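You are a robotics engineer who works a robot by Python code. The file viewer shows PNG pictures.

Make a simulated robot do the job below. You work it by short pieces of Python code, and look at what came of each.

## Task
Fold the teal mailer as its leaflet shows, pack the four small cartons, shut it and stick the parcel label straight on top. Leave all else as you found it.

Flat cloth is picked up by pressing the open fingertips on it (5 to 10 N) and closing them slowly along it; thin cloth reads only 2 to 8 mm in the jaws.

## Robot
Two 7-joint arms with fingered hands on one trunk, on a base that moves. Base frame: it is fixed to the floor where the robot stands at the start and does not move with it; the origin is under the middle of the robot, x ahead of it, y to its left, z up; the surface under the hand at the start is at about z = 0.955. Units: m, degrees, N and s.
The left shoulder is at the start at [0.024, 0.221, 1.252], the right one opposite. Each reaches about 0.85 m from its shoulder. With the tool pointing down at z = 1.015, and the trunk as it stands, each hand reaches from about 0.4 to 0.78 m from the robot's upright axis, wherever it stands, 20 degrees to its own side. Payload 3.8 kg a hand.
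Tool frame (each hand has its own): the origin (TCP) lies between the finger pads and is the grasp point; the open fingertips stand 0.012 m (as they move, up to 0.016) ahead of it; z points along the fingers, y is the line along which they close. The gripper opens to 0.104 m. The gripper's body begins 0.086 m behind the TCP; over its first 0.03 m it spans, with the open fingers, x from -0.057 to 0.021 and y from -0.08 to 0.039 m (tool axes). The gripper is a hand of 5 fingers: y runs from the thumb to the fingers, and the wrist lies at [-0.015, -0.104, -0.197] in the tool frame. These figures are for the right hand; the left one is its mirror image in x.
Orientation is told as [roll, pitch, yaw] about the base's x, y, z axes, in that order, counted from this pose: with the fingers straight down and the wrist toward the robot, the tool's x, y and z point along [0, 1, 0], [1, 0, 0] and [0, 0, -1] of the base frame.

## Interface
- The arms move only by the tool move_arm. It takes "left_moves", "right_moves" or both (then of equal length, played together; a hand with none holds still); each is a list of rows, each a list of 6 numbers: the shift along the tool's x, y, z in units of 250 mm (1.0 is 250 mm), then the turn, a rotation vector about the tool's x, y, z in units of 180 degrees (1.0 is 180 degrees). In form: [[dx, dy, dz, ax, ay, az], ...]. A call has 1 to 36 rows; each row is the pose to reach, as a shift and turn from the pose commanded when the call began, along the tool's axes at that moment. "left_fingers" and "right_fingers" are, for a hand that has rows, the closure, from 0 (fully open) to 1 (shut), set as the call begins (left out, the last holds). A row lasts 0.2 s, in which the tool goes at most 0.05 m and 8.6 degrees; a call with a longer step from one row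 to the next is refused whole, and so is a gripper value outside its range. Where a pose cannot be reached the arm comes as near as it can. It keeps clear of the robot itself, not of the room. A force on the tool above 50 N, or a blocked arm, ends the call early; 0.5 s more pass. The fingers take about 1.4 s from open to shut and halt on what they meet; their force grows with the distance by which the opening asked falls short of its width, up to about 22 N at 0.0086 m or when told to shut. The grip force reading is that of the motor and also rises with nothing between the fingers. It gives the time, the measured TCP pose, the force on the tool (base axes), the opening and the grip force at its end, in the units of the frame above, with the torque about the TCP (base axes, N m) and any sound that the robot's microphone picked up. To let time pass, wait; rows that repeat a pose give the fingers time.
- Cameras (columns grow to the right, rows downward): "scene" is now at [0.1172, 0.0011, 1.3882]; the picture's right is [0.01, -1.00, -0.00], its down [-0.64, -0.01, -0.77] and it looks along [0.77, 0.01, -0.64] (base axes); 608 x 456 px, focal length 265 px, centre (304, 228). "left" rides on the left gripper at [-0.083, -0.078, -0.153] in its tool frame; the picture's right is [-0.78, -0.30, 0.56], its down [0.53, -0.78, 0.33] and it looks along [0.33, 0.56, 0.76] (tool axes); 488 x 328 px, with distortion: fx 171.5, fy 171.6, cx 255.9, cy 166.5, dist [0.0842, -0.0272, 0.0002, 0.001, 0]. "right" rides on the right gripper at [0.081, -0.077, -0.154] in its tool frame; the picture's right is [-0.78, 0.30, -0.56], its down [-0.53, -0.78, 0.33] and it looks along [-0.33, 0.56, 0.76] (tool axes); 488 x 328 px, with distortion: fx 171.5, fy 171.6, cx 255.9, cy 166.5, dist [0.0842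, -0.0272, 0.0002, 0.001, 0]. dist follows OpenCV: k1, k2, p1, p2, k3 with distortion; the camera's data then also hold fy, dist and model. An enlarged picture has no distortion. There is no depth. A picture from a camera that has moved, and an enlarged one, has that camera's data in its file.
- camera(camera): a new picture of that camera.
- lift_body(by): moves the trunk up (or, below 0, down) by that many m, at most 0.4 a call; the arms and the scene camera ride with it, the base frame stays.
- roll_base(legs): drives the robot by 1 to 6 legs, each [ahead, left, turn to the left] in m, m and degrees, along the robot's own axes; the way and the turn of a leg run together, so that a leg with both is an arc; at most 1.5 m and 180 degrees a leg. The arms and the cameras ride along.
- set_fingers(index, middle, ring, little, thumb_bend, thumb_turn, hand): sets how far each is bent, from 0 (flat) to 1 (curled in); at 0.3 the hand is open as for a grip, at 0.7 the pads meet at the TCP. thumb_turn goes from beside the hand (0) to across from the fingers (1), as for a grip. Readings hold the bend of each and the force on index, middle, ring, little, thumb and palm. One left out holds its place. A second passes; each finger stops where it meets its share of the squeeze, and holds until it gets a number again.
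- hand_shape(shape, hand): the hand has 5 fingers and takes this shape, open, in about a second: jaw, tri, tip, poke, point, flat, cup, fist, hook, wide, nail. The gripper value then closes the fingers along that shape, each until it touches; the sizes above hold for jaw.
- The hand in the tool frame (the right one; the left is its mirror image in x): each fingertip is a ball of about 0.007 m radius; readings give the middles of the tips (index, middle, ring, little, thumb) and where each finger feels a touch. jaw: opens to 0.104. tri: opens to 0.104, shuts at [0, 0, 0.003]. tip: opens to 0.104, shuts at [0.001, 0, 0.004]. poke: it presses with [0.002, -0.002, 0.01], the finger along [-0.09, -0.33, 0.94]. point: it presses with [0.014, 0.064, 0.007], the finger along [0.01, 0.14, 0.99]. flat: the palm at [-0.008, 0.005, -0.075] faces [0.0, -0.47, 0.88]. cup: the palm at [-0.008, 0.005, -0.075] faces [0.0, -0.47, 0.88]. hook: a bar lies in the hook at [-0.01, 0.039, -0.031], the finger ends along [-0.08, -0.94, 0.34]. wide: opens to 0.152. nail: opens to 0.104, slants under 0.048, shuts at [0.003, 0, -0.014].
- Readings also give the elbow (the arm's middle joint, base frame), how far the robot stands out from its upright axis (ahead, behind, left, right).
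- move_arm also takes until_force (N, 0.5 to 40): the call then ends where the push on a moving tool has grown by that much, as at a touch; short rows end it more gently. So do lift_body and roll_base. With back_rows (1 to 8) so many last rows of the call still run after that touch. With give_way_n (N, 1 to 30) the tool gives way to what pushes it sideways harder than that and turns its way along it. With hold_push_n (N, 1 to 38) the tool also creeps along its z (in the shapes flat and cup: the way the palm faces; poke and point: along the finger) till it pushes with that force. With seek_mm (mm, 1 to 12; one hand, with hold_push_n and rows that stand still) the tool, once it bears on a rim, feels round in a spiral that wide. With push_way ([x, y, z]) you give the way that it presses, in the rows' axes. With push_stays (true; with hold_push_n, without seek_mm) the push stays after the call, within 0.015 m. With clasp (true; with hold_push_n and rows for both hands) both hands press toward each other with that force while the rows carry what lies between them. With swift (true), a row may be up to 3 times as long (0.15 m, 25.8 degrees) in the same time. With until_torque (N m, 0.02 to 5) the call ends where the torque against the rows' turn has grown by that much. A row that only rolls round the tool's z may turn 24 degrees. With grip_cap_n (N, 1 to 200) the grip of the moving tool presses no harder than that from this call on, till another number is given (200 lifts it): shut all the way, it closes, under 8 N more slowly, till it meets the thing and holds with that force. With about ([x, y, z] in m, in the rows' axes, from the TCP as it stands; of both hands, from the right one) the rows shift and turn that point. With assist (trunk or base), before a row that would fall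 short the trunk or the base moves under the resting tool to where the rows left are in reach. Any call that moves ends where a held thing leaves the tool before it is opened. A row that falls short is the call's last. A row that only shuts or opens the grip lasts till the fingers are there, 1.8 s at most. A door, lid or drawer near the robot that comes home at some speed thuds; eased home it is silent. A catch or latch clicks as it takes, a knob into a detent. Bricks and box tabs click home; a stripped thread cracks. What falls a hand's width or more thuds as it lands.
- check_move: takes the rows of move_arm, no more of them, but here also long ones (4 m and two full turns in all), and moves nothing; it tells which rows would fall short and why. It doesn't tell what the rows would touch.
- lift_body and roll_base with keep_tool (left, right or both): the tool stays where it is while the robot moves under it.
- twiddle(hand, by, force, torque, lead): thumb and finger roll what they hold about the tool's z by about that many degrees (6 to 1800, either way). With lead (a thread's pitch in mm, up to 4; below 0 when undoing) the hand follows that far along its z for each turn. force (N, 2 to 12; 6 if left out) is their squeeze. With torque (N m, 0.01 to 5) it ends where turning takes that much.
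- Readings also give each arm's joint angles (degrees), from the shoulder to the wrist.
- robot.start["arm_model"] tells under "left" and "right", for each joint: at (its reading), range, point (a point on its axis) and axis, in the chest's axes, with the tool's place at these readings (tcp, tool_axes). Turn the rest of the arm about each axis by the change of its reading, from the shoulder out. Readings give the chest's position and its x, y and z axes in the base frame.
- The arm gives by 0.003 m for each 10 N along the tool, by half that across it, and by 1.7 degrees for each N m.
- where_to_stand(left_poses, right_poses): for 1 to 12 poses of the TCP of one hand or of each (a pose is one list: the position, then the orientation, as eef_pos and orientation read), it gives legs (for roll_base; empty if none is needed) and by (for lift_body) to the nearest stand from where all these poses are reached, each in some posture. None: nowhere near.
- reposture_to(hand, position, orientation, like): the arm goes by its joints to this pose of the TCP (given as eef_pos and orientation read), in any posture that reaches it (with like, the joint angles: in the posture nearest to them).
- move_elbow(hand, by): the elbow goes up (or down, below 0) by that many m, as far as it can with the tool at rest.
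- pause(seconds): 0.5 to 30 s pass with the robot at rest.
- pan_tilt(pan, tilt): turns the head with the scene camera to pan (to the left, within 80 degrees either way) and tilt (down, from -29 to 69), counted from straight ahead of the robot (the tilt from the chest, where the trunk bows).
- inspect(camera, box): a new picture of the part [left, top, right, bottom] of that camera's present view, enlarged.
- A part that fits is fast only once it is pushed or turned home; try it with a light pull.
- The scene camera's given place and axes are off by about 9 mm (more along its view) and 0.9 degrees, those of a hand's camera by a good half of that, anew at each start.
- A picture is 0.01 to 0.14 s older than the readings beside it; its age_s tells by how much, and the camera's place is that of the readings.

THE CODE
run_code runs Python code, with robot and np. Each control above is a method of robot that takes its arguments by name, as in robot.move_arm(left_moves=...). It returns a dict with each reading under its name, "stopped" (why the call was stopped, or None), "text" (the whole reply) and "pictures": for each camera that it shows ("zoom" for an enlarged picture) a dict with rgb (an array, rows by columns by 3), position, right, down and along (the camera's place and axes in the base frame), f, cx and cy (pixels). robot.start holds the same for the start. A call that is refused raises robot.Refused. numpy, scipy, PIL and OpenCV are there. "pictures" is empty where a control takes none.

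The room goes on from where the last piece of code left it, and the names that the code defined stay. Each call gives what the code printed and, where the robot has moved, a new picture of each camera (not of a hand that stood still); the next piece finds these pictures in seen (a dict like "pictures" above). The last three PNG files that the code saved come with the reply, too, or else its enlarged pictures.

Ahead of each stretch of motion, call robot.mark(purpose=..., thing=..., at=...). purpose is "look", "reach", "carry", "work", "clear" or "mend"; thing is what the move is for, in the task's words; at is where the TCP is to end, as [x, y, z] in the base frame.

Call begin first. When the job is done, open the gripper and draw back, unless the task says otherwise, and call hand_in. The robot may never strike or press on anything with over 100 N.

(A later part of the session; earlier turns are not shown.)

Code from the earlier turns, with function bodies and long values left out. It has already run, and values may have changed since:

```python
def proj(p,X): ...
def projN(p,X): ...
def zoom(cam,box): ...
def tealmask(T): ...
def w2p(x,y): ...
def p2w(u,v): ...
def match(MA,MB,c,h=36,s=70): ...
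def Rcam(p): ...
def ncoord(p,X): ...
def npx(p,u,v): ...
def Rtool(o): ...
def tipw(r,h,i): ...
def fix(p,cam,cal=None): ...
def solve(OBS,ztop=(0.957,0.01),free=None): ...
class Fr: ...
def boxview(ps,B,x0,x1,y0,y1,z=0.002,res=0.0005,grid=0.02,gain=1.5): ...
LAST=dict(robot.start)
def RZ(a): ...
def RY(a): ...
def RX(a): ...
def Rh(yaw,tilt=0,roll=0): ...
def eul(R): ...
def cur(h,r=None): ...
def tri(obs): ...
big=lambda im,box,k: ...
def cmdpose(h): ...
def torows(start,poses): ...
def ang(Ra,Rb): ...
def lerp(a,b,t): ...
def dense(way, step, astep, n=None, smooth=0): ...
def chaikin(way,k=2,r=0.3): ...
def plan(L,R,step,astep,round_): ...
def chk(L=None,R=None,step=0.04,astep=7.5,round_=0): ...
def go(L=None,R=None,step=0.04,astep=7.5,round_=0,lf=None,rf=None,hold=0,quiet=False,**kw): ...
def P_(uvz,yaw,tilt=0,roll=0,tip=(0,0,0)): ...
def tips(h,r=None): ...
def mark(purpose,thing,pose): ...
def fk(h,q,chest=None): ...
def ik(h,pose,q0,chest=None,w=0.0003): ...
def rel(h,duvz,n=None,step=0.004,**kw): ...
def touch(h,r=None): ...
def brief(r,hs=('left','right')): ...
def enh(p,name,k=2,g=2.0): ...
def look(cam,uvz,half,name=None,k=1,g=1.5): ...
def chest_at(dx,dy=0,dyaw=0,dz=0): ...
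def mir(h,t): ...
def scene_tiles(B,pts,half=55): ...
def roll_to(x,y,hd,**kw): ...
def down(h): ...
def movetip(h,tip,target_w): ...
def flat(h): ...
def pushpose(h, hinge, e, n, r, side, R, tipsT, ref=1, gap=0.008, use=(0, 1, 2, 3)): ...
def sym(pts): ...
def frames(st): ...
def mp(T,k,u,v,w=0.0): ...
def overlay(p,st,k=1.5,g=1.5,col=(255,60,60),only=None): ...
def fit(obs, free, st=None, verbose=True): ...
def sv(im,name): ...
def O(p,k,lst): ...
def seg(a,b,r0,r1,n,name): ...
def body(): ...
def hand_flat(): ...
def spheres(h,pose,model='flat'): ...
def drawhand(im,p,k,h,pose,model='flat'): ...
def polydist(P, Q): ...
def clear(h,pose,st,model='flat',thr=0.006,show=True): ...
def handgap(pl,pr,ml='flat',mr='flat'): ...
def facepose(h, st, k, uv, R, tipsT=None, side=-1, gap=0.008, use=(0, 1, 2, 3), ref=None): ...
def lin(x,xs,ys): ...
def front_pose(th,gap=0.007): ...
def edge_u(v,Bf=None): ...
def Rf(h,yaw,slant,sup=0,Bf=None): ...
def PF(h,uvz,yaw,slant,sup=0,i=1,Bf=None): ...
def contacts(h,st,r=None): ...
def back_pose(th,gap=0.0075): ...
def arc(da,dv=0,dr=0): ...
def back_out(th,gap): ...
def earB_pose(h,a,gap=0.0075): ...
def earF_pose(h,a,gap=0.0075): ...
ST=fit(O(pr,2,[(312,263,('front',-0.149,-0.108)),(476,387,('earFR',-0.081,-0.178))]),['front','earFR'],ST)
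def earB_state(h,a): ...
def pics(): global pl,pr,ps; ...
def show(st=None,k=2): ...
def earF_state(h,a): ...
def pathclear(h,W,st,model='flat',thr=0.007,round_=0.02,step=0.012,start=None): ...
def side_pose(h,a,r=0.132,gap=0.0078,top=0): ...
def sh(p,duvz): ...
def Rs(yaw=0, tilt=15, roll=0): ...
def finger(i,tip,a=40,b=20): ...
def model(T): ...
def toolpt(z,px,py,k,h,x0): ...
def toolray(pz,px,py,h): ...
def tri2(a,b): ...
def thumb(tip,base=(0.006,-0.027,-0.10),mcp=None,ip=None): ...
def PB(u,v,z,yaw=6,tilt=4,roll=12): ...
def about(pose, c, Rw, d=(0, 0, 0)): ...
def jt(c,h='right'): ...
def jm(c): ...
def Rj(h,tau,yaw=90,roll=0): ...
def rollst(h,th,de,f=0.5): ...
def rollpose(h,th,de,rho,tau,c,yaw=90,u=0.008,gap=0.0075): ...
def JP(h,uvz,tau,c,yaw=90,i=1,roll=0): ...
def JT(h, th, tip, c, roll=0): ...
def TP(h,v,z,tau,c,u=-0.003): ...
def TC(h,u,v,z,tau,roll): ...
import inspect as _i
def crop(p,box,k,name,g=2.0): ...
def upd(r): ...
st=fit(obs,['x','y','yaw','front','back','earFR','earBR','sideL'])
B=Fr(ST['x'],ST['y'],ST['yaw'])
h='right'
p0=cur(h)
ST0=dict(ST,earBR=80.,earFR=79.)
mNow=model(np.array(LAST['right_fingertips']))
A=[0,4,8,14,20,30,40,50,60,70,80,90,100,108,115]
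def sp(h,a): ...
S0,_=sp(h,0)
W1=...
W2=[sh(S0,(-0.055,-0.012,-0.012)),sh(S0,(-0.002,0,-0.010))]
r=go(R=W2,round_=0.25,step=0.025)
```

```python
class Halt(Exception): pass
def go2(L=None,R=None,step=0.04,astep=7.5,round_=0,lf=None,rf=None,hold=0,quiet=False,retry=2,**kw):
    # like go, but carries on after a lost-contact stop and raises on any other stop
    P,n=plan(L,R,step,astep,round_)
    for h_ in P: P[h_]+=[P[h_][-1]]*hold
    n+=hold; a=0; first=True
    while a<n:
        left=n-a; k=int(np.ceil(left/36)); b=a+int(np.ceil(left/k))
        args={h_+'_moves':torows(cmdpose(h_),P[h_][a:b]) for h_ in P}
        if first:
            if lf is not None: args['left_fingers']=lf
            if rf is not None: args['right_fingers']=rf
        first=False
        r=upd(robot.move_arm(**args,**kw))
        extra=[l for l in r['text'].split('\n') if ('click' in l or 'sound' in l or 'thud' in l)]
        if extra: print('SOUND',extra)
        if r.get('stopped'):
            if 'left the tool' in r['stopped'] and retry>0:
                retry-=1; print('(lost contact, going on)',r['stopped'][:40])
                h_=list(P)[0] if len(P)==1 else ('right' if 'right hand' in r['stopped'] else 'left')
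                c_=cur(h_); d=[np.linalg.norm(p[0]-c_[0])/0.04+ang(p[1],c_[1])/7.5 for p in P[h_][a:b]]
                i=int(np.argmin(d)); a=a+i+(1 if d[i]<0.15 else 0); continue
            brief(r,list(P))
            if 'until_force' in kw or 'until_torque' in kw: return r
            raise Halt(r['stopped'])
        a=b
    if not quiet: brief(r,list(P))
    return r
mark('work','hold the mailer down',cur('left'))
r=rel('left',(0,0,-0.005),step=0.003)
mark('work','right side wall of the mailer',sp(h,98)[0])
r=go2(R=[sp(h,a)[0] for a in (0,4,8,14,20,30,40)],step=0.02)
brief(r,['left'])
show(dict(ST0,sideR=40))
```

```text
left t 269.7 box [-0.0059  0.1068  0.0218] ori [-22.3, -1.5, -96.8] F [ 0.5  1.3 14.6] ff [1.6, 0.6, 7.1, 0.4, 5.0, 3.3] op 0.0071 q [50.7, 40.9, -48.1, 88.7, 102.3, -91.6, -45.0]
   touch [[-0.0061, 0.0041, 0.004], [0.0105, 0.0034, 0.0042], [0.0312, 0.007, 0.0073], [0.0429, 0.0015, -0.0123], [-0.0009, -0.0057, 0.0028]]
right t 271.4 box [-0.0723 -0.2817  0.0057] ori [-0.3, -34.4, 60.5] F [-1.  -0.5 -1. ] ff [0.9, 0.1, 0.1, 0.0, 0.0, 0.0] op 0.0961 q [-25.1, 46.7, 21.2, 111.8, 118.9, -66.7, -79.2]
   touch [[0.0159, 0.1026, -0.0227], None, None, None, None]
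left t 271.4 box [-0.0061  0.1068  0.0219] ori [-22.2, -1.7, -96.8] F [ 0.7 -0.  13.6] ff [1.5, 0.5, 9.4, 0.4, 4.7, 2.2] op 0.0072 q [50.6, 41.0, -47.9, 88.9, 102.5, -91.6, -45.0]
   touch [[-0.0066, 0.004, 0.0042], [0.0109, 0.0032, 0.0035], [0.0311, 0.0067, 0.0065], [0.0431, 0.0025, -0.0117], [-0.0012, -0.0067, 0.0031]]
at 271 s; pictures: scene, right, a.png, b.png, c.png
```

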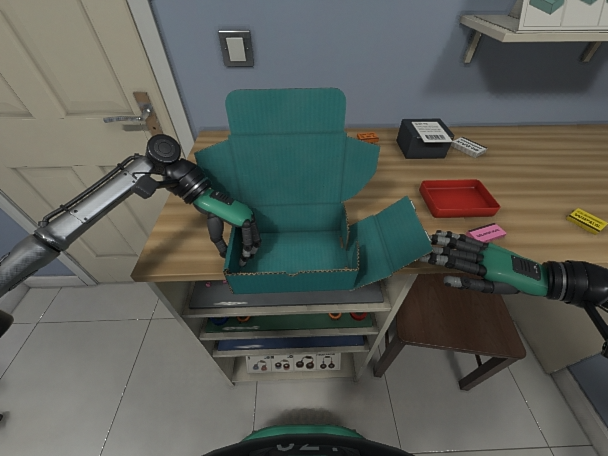

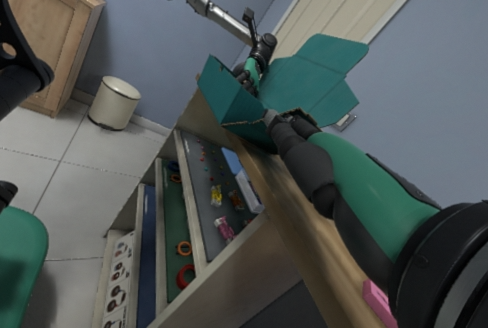

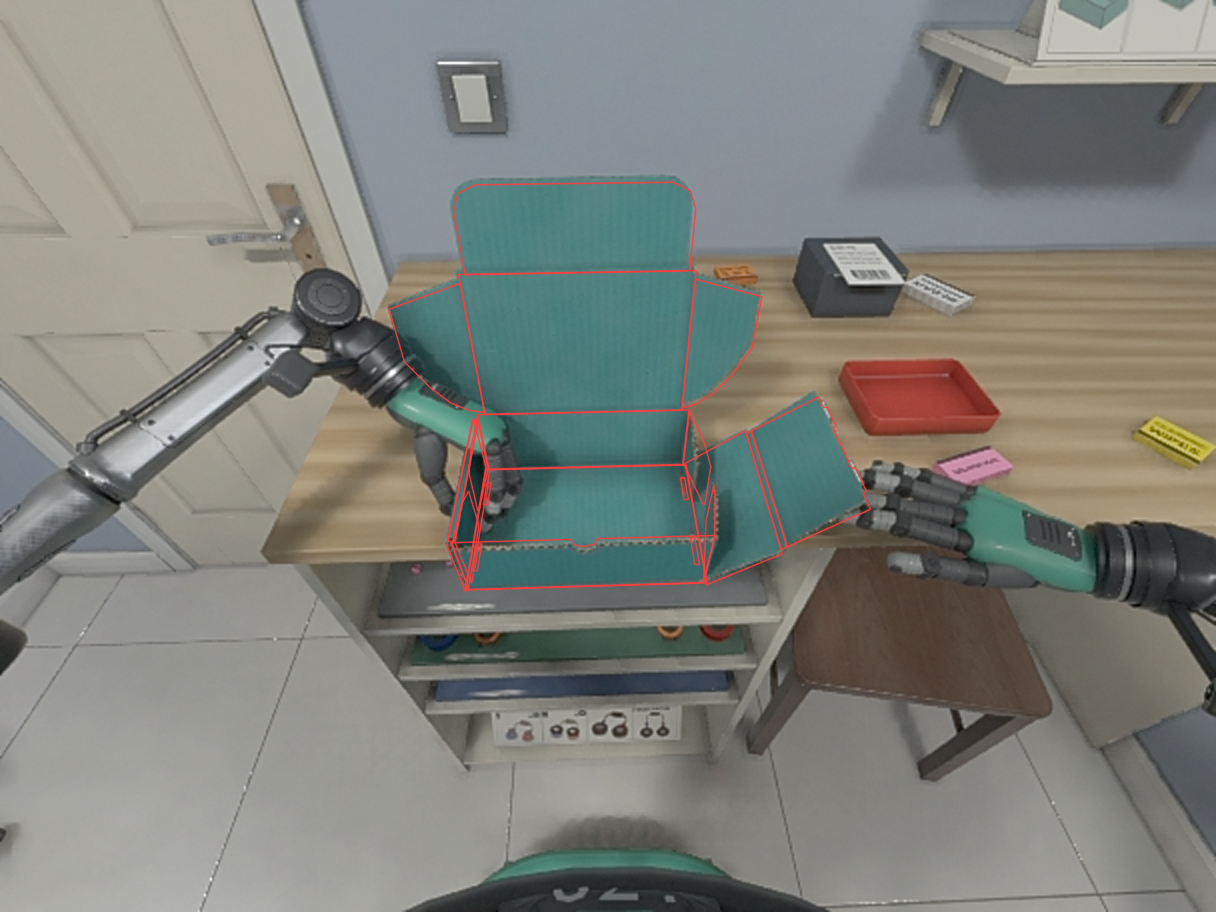

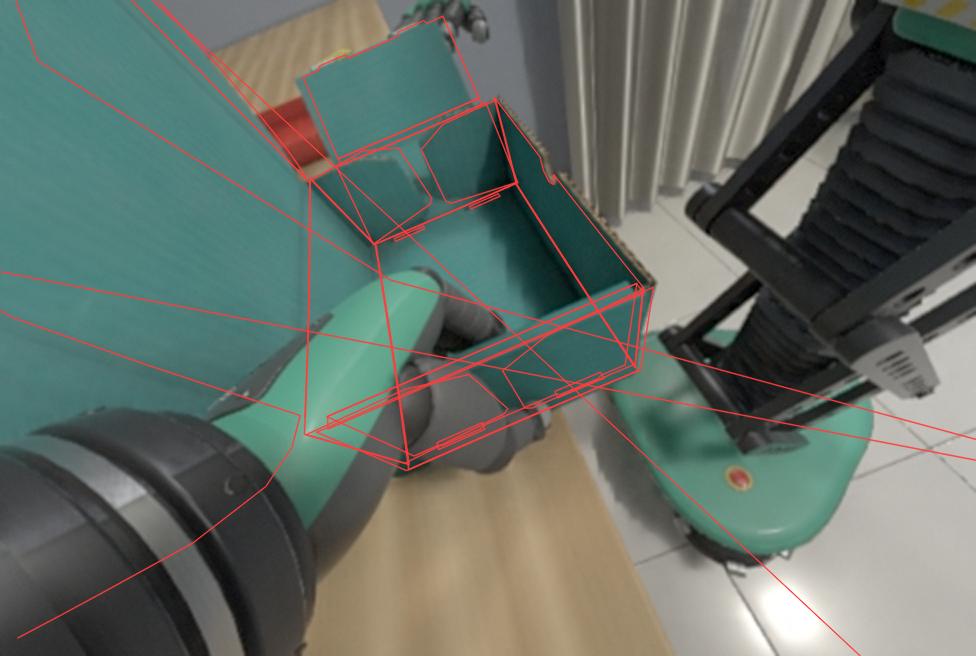

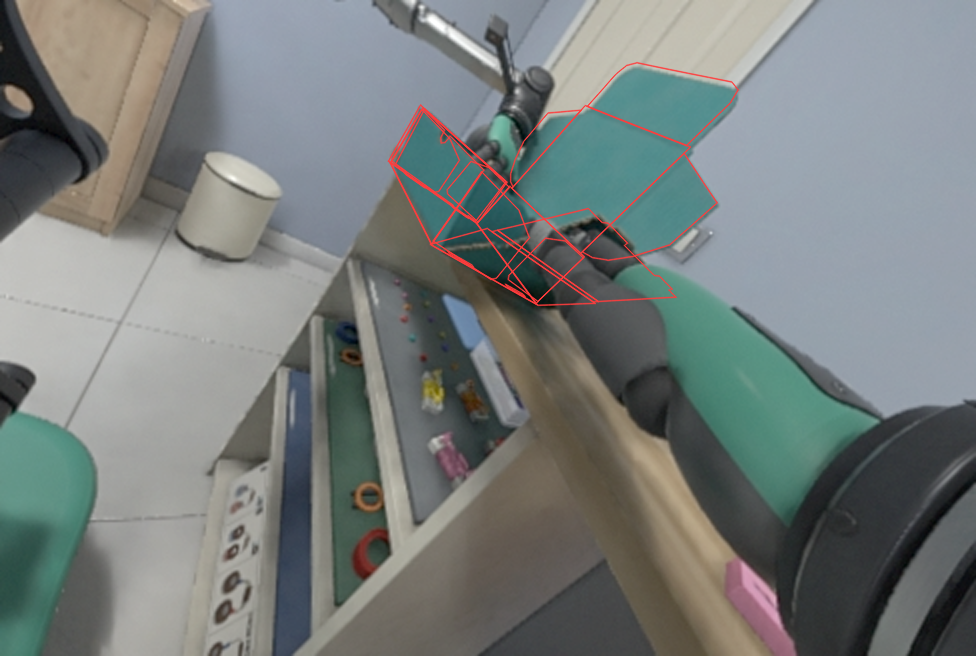

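```python
r=go2(R=[sp(h,a)[0] for a in (50,60,70,80,90,100)],step=0.02)
brief(r,['left'])
ST.update(earFR=90.,earBR=90.,front=84.)
show(dict(ST,sideR=98))
```

```text
right t 274.2 box [-0.0254 -0.1932  0.0896] ori [0.0, -14.3, 79.9] F [ 0.8 -1.7 -0.3] ff [0.0, 1.7, 0.1, 0.0, 0.0, 0.1] op 0.0 q [27.5, 57.4, -19.0, 112.5, 106.6, -77.6, -53.1]
   touch [None, [-0.0074, 0.1147, -0.0187], None, None, None]
left t 274.2 box [-0.0061  0.1064  0.0217] ori [-22.2, -1.6, -96.8] F [-0.9  0.6 13.7] ff [1.5, 0.4, 9.7, 0.6, 4.8, 2.3] op 0.0089 q [50.6, 41.0, -48.0, 88.9, 102.4, -91.5, -44.9]
   touch [[-0.0061, 0.0037, 0.004], [0.0112, 0.0025, 0.0024], [0.0311, 0.0068, 0.0073], [0.0432, 0.0017, -0.0116], [-0.0011, -0.0053, 0.0013]]
at 274 s; pictures: scene, right, a.png, b.png, c.png
```

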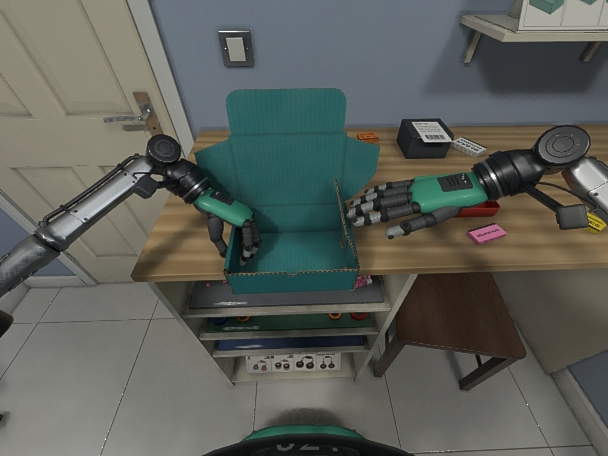

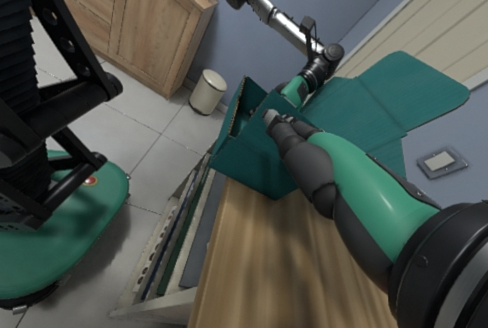

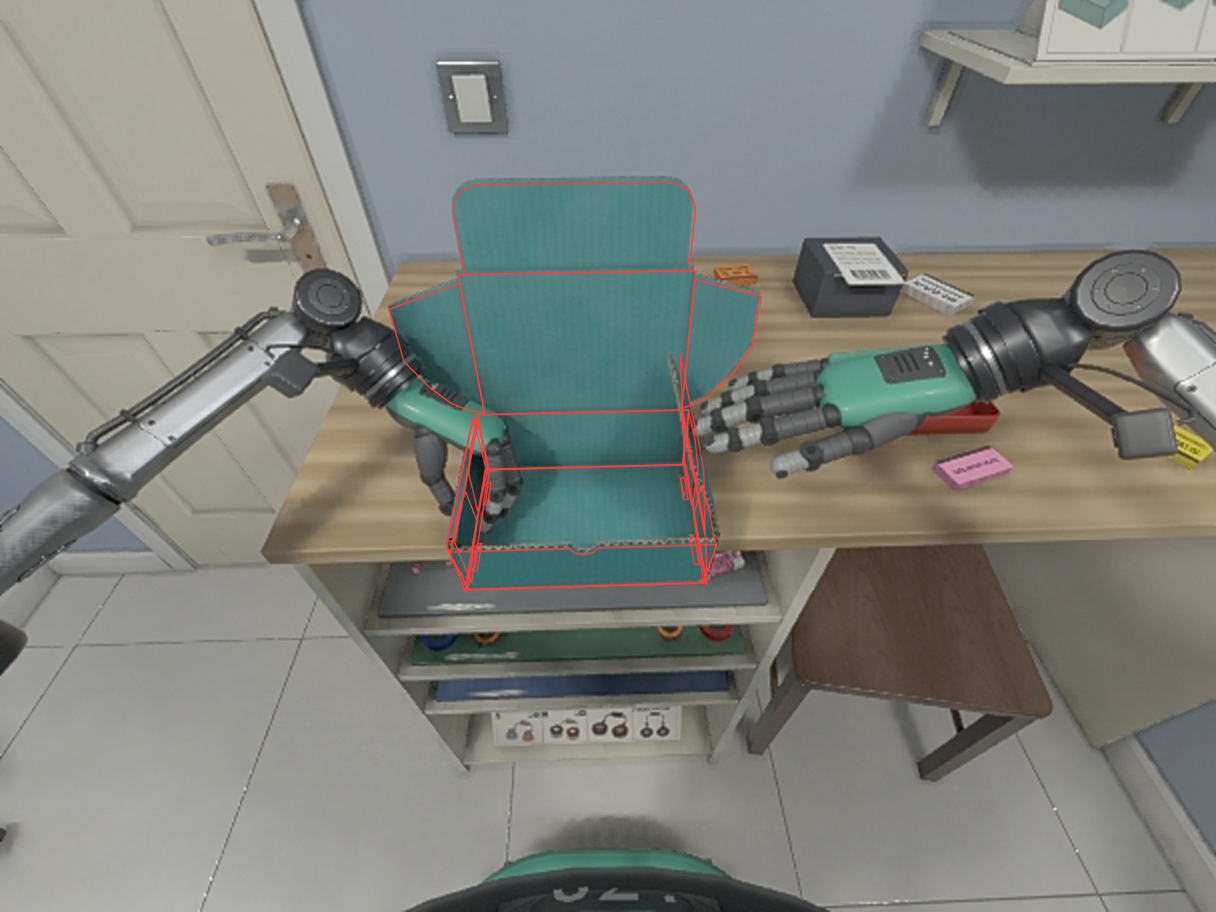

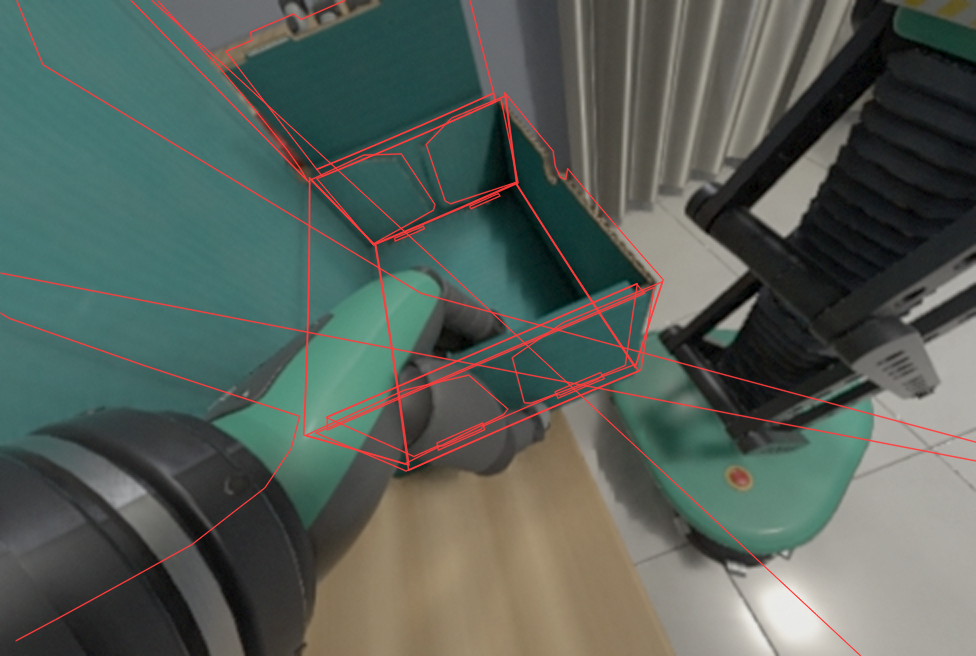

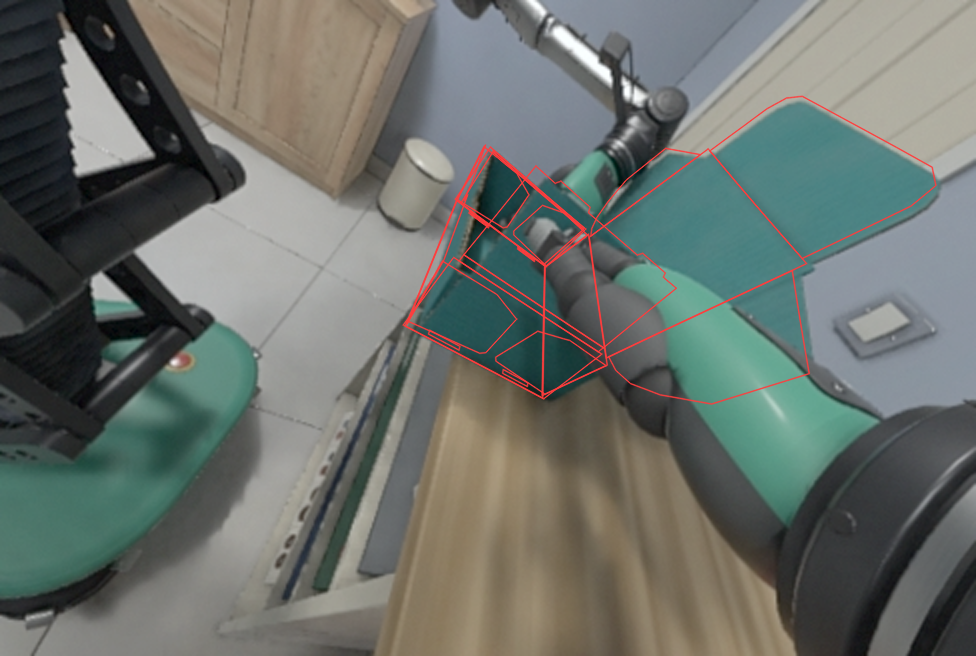

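```python
ST.update(front=87.)
p=cur(h)
for th in (90,85,80,75,70):
    print(th,end=''); clear(h,p,rollst(h,th,0),jm(0),thr=0.01)
SEQ=[(86,10,.052,26,84),(91,28,.055,33,86),(91,48,.055,33,87),(91,70,.051,26,88),(91,95,.049,20,90)]
for th,de,rho,tau,yaw in SEQ:
    q,s_=rollpose(h,th,de,rho,tau,0.47,yaw,u=0.005); print((th,de),B.l(q[0]).round(3),end=''); clear(h,q,s_,jm(0.47),thr=0.012)
print(B.l(p[0]).round(3))
```

```text
90    
85    innerR/index 7  innerR/ring 10  innerR/middle 5 
80    innerR/index -2 [-0.026, -0.213, -0.006] innerR/ring 0 [0.008, -0.217, -0.008] innerR/little 6  innerR/middle -6 [-0.009, -0.235, -0.004]
75    innerR/index -9 [-0.028, -0.234, -0.001] innerR/ring -9 [0.007, -0.238, -0.0] innerR/little -5 [0.022, -0.236, -0.003] innerR/middle -8 [-0.011, -0.269, -0.001]
70    innerR/index -10 [-0.031, -0.267, 0.001] innerR/ring -5 [0.006, -0.27, 0.003] innerR/little -9 [0.022, -0.251, 0.0] innerR/middle 1 [-0.012, -0.275, 0.007]
(86, 10) [-0.009 -0.15   0.125]    innerR/index -2 [-0.012, -0.246, -0.006] innerR/ring 2  innerR/middle -5 [0.005, -0.267, -0.005]
(91, 28) [-0.008 -0.118  0.12 ]    innerR/index -1 [-0.012, -0.249, -0.007] innerR/ring 4  innerR/middle 0 [0.005, -0.248, -0.008]
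(91, 48) [-0.008 -0.101  0.11 ]    innerR/index -1 [-0.012, -0.249, -0.007] innerR/ring 4  innerR/middle 0 [0.005, -0.248, -0.008]
(91, 70) [-0.007 -0.093  0.095]    earFR/thumb 11  sideR/thumb 5  stripR/thumb 5  innerR/index 0 [-0.012, -0.244, -0.008] innerR/ring 4  innerR/thumb 9  innerR/middle -1 [0.005, -0.244, -0.007]
(91, 95) [-0.006 -0.09   0.076]    earFR/thumb 5  sideR/thumb 3  stripR/thumb 7  innerR/index 0 [-0.012, -0.242, -0.008] innerR/ring 4  innerR/thumb 12  innerR/middle 0 [0.005, -0.242, -0.008]
[-0.025 -0.193  0.09 ]
at 274 s; pictures: none, as the robot has not moved
```

```python
W=[rollpose(h,th,de,rho,tau,0.47,yaw,u=0.005)[0] for th,de,rho,tau,yaw in SEQ]
mark('work','right inner wall of the mailer',W[-1])
r=upd(robot.hand_shape(shape='jaw',hand='right')); brief(r,['right'])
r=go2(R=W,step=0.015,astep=6,rf=0.47,grip_cap_n=7.5)
brief(r,['left'])
st=rollst(h,91,95)
contacts(h,st)
show(st)
```

```text
right t 275.1 box [-0.0253 -0.1927  0.0897] ori [0.0, -14.2, 79.9] F [ 0.3 -0.6  0.1] ff [0.0, 0.5, 0.0, 0.0, 0.0, 0.0] op 0.1001 q [27.6, 57.4, -19.1, 112.5, 106.5, -77.7, -53.0]
   touch [None, [-0.0096, 0.0751, -0.011], None, None, None]
right t 277.7 box [-0.0092 -0.0904  0.0761] ori [0.0, -19.9, 84.9] F [ 0.6 -0.6  2.3] ff [0.1, 2.3, 0.1, 0.0, 0.0, 0.1] op 0.0562 q [36.1, 42.7, -31.5, 107.9, 100.1, -74.2, -51.5]
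   touch [None, [-0.0098, 0.035, 0.0114], None, None, None]
left t 277.7 box [-0.0063  0.1067  0.0215] ori [-22.2, -1.5, -96.8] F [ 0.1 -0.2 14. ] ff [1.8, 0.7, 7.6, 0.3, 4.4, 3.3] op 0.0071 q [50.6, 40.9, -48.1, 88.8, 102.3, -91.6, -45.0]
   touch [[-0.0062, 0.004, 0.0039], [0.011, 0.0042, 0.0037], [0.0304, 0.0066, 0.0071], [0.0439, 0.0029, -0.0141], [-0.0005, -0.0059, 0.0022]]
   right 1 2.3 N at box [ 0.001 -0.054  0.077] near innerR [ 0.001 -0.245 -0.001] 0.0009
at 278 s; pictures: scene, right, a.png, b.png, c.png
```

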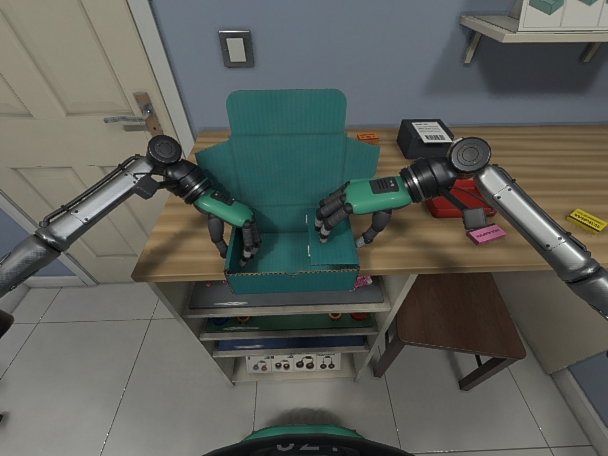

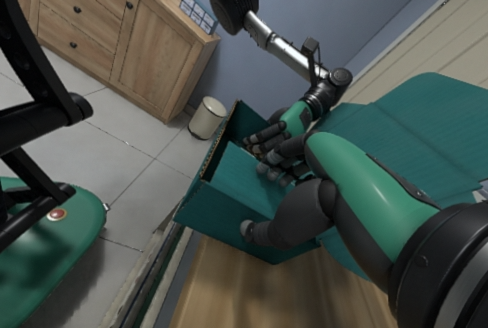

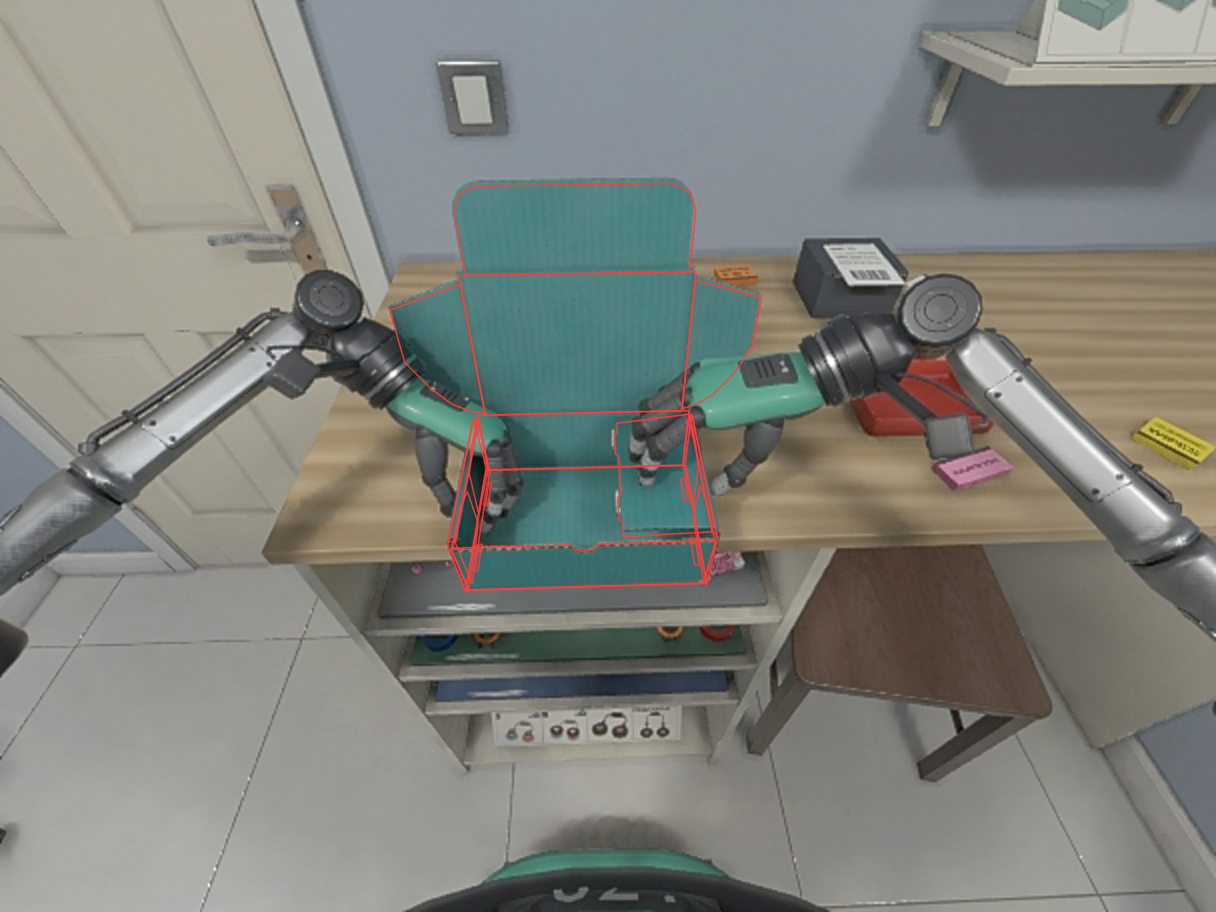

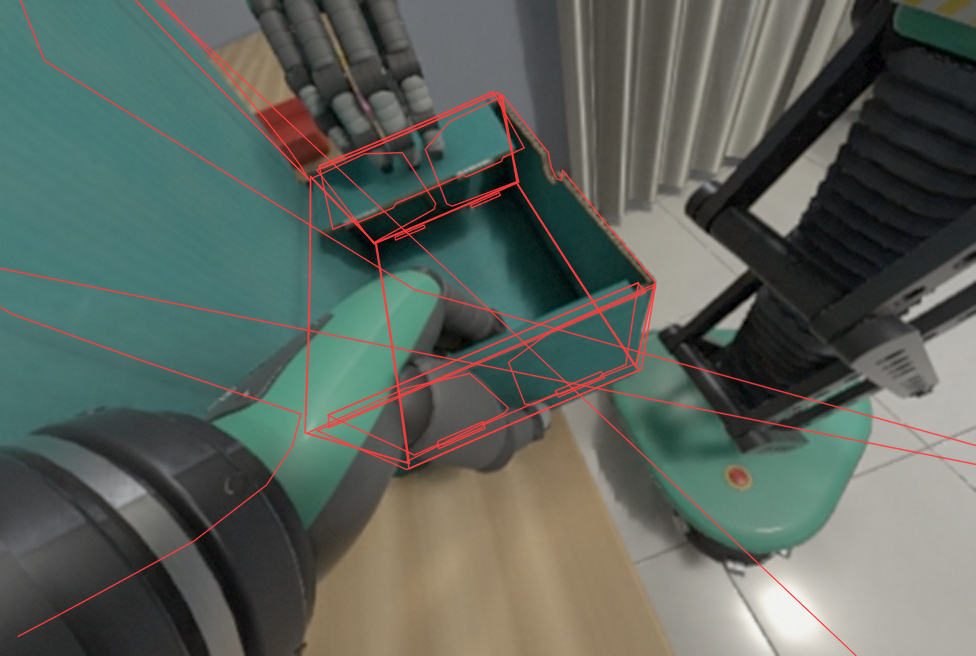

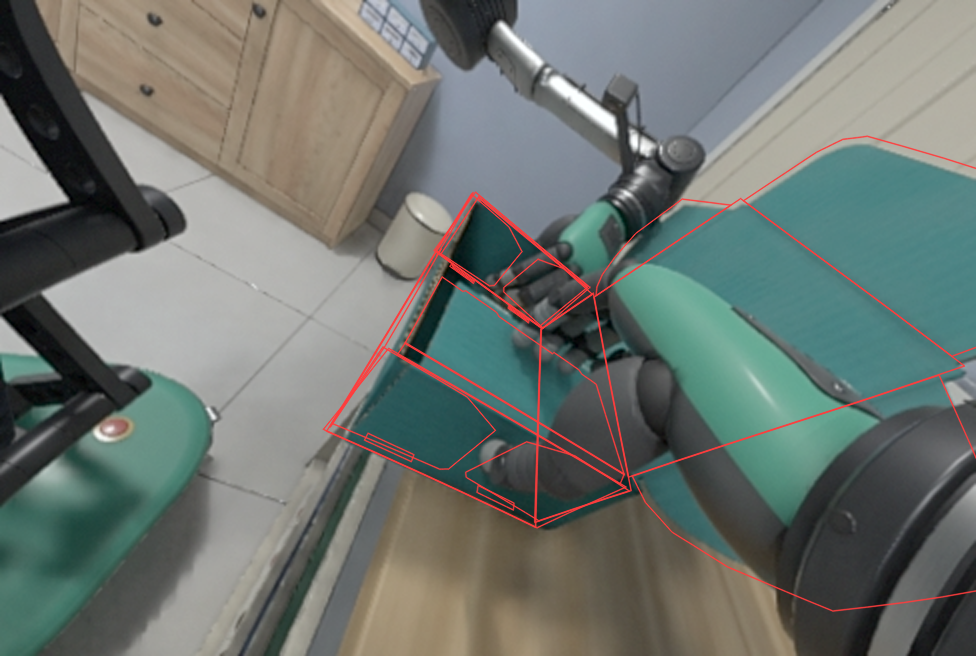

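```python
z1=look('scene',(0.0,-0.045,0.07),45,'a.png',2,1.2)
z2=look('left',(0.0,-0.04,0.07),60,'b.png',2,1.5)
```

```text
at 278 s; pictures: a.png, b.png
```

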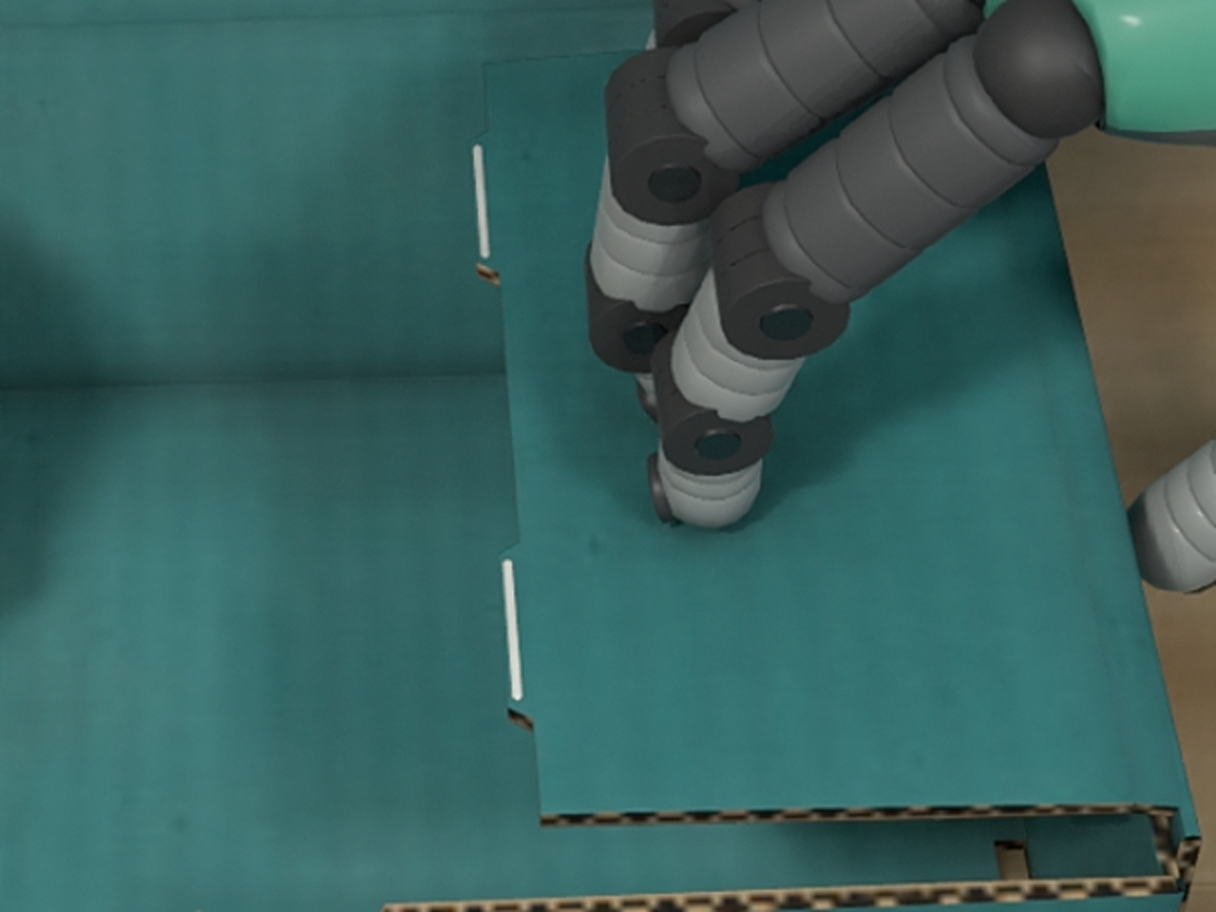

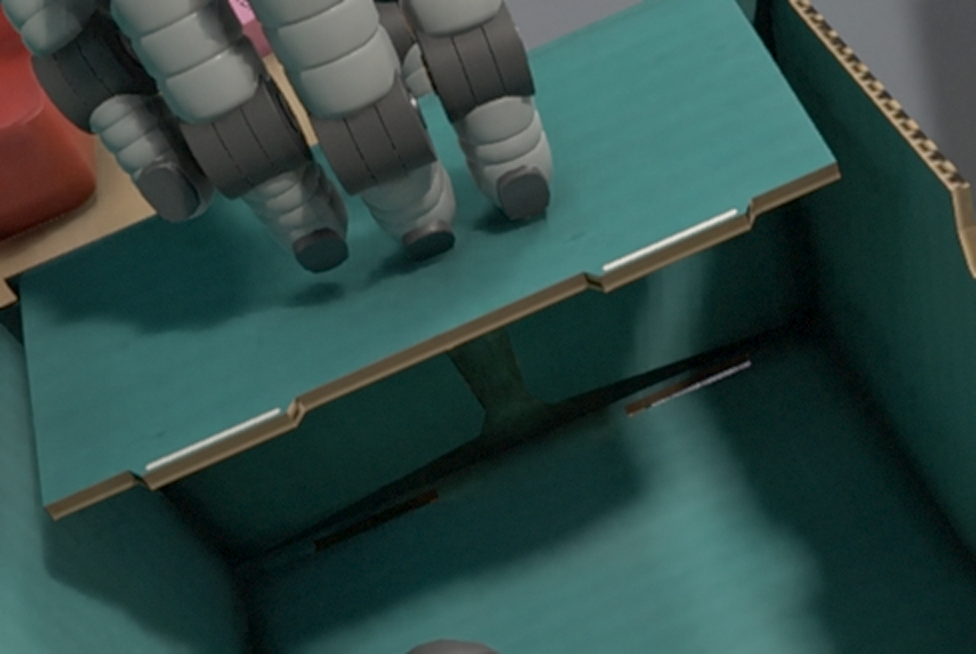

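```python
steps=[([TP(h,0.1192,0.057,15,0.47,-0.012),TP(h,0.1192,0.054,7,0.47,-0.02)],0.47,7.5),
       ([TP(h,0.1195,0.047,-2,0.58,-0.027)],0.58,12),
       ([TP(h,0.1198,0.040,-5,0.75,-0.031)],0.75,12),
       ([TP(h,0.120,0.035,-1,0.9,-0.033)],0.9,12)]
mark('work','right inner wall of the mailer',steps[-1][0][-1])
for Wp,c_,cap in steps:
    r=go2(R=Wp,step=0.008,astep=4,rf=c_,grip_cap_n=cap)
    if abs(np.array(r['right_wrist_force'])).max()>14: print('high force'); break
brief(r,['left'])
st=dict(ST,sideR=90,stripR=70,innerR=100)
show(st)
```

```text
right t 279.1 box [-0.02   -0.0826  0.0637] ori [0.0, -7.1, 84.9] F [ 1.1 -1.3  2.5] ff [0.0, 1.9, 0.0, 0.0, 1.0, 0.1] op 0.0557 q [42.4, 41.7, -39.2, 111.5, 89.1, -78.6, -41.2]
   touch [None, [-0.0116, 0.0335, 0.0123], None, None, [-0.0009, -0.0298, 0.0034]]
right t 280.2 box [-0.0253 -0.091   0.0492] ori [-0.3, 2.1, 84.7] F [ 1.5 -0.4  2. ] ff [1.5, 0.8, 0.2, 0.1, 1.9, 0.0] op 0.0436 q [45.8, 41.1, -44.0, 112.7, 82.7, -83.0, -36.5]
   touch [[0.0058, 0.0243, 0.0075], [-0.0139, 0.0267, 0.0108], None, None, [-0.0004, -0.0221, 0.002]]
right t 281.3 box [-0.0319 -0.0989  0.0399] ori [0.2, 4.9, 84.9] F [ 0.9 -3.5  1.7] ff [2.2, 0.2, 0.1, 0.0, 6.6, 0.1] op 0.029 q [45.9, 41.8, -45.2, 113.5, 81.4, -84.4, -35.8]
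   touch [[0.0054, 0.0132, 0.0041], None, None, None, [0.0003, -0.0137, 0.0004]]
right t 282.4 box [-0.0323 -0.104   0.0392] ori [-0.2, 0.9, 85.1] F [3.3 5.4 5.9] ff [7.8, 3.4, 2.6, 0.0, 8.2, 0.0] op 0.0195 q [42.7, 44.4, -42.4, 114.2, 84.6, -81.2, -39.2]
   touch [[0.0064, 0.0121, 0.0049], [-0.0112, 0.0113, 0.0051], [-0.027, 0.0111, 0.0029], None, [-0.0005, -0.0089, 0.0021]]
left t 282.4 box [-0.007   0.1081  0.0205] ori [-22.0, -1.5, -97.0] F [-0.4 -2.5 13.4] ff [1.9, 0.8, 5.4, 0.5, 4.2, 6.0] op 0.0071 q [50.7, 40.8, -48.2, 88.7, 102.1, -91.6, -45.1]
   touch [[-0.0056, 0.004, 0.0035], [0.0119, 0.0022, 0.0035], [0.0309, 0.0074, 0.007], [0.0427, 0.0025, -0.0116], [-0.0004, -0.0051, 0.0029]]
at 283 s; pictures: scene, right, a.png, b.png, c.png
```

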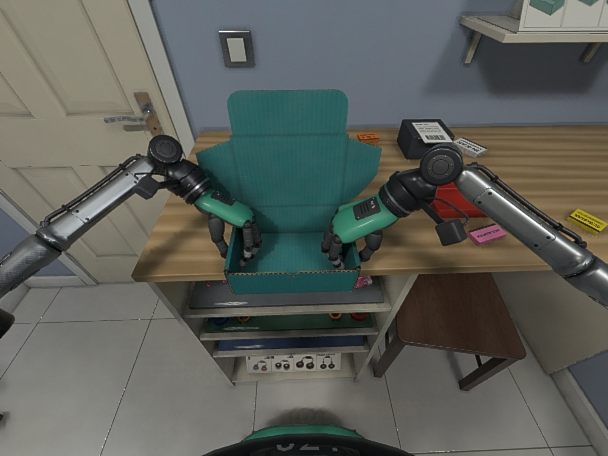

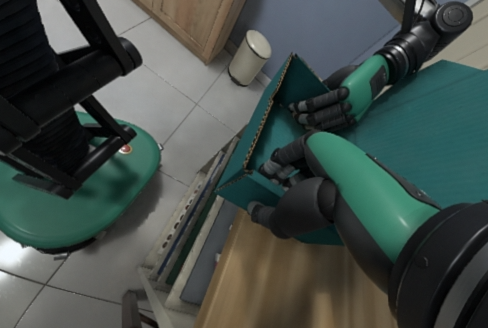

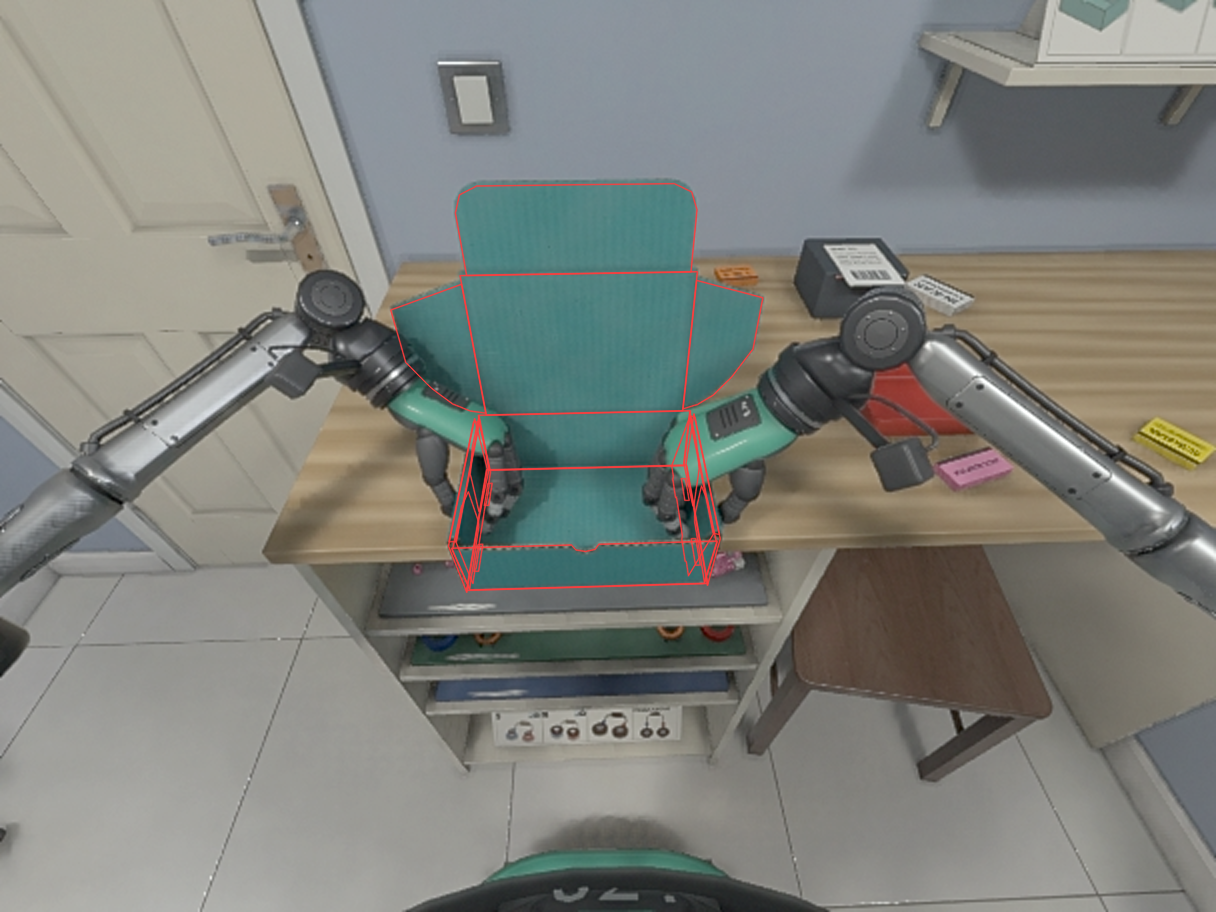

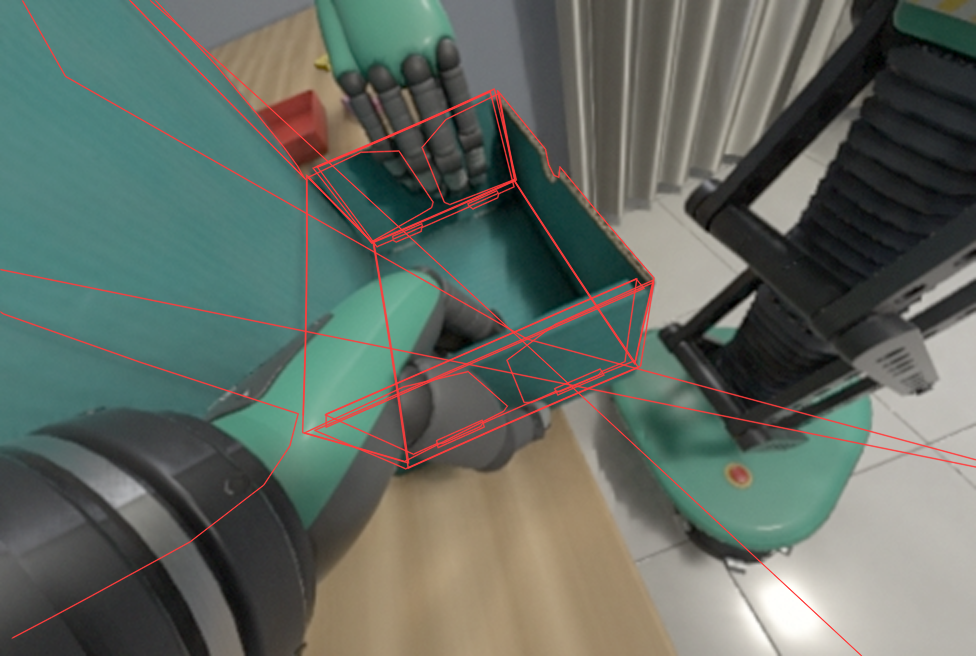

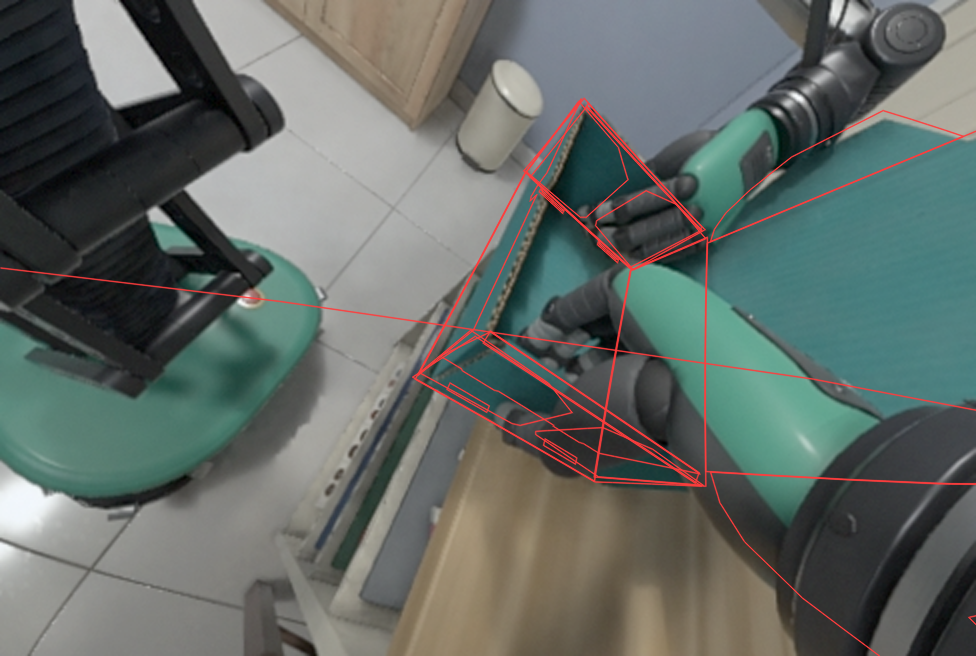

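```python
def avg(cam,uvz,half,n=5):
    acc=[]
    for i in range(n):
        z=look(cam,uvz,half); acc.append(z['rgb'].astype(float))
    z=dict(z); z['rgb']=np.mean(acc,0); return z
z=avg('left',(0.0,-0.10,0.03),62); crop(z,(0,0,488,327),2.4,'a.png',1.8)
z2=avg('scene',(-0.03,-0.10,0.04),50); crop(z2,(0,0,608,456),2,'b.png',1.3)
z3=avg('right',(-0.06,-0.108,0.05),50); crop(z3,(0,0,488,327),2.4,'c.png',1.5)
```

```text
at 283 s; pictures: a.png, b.png, c.png
```

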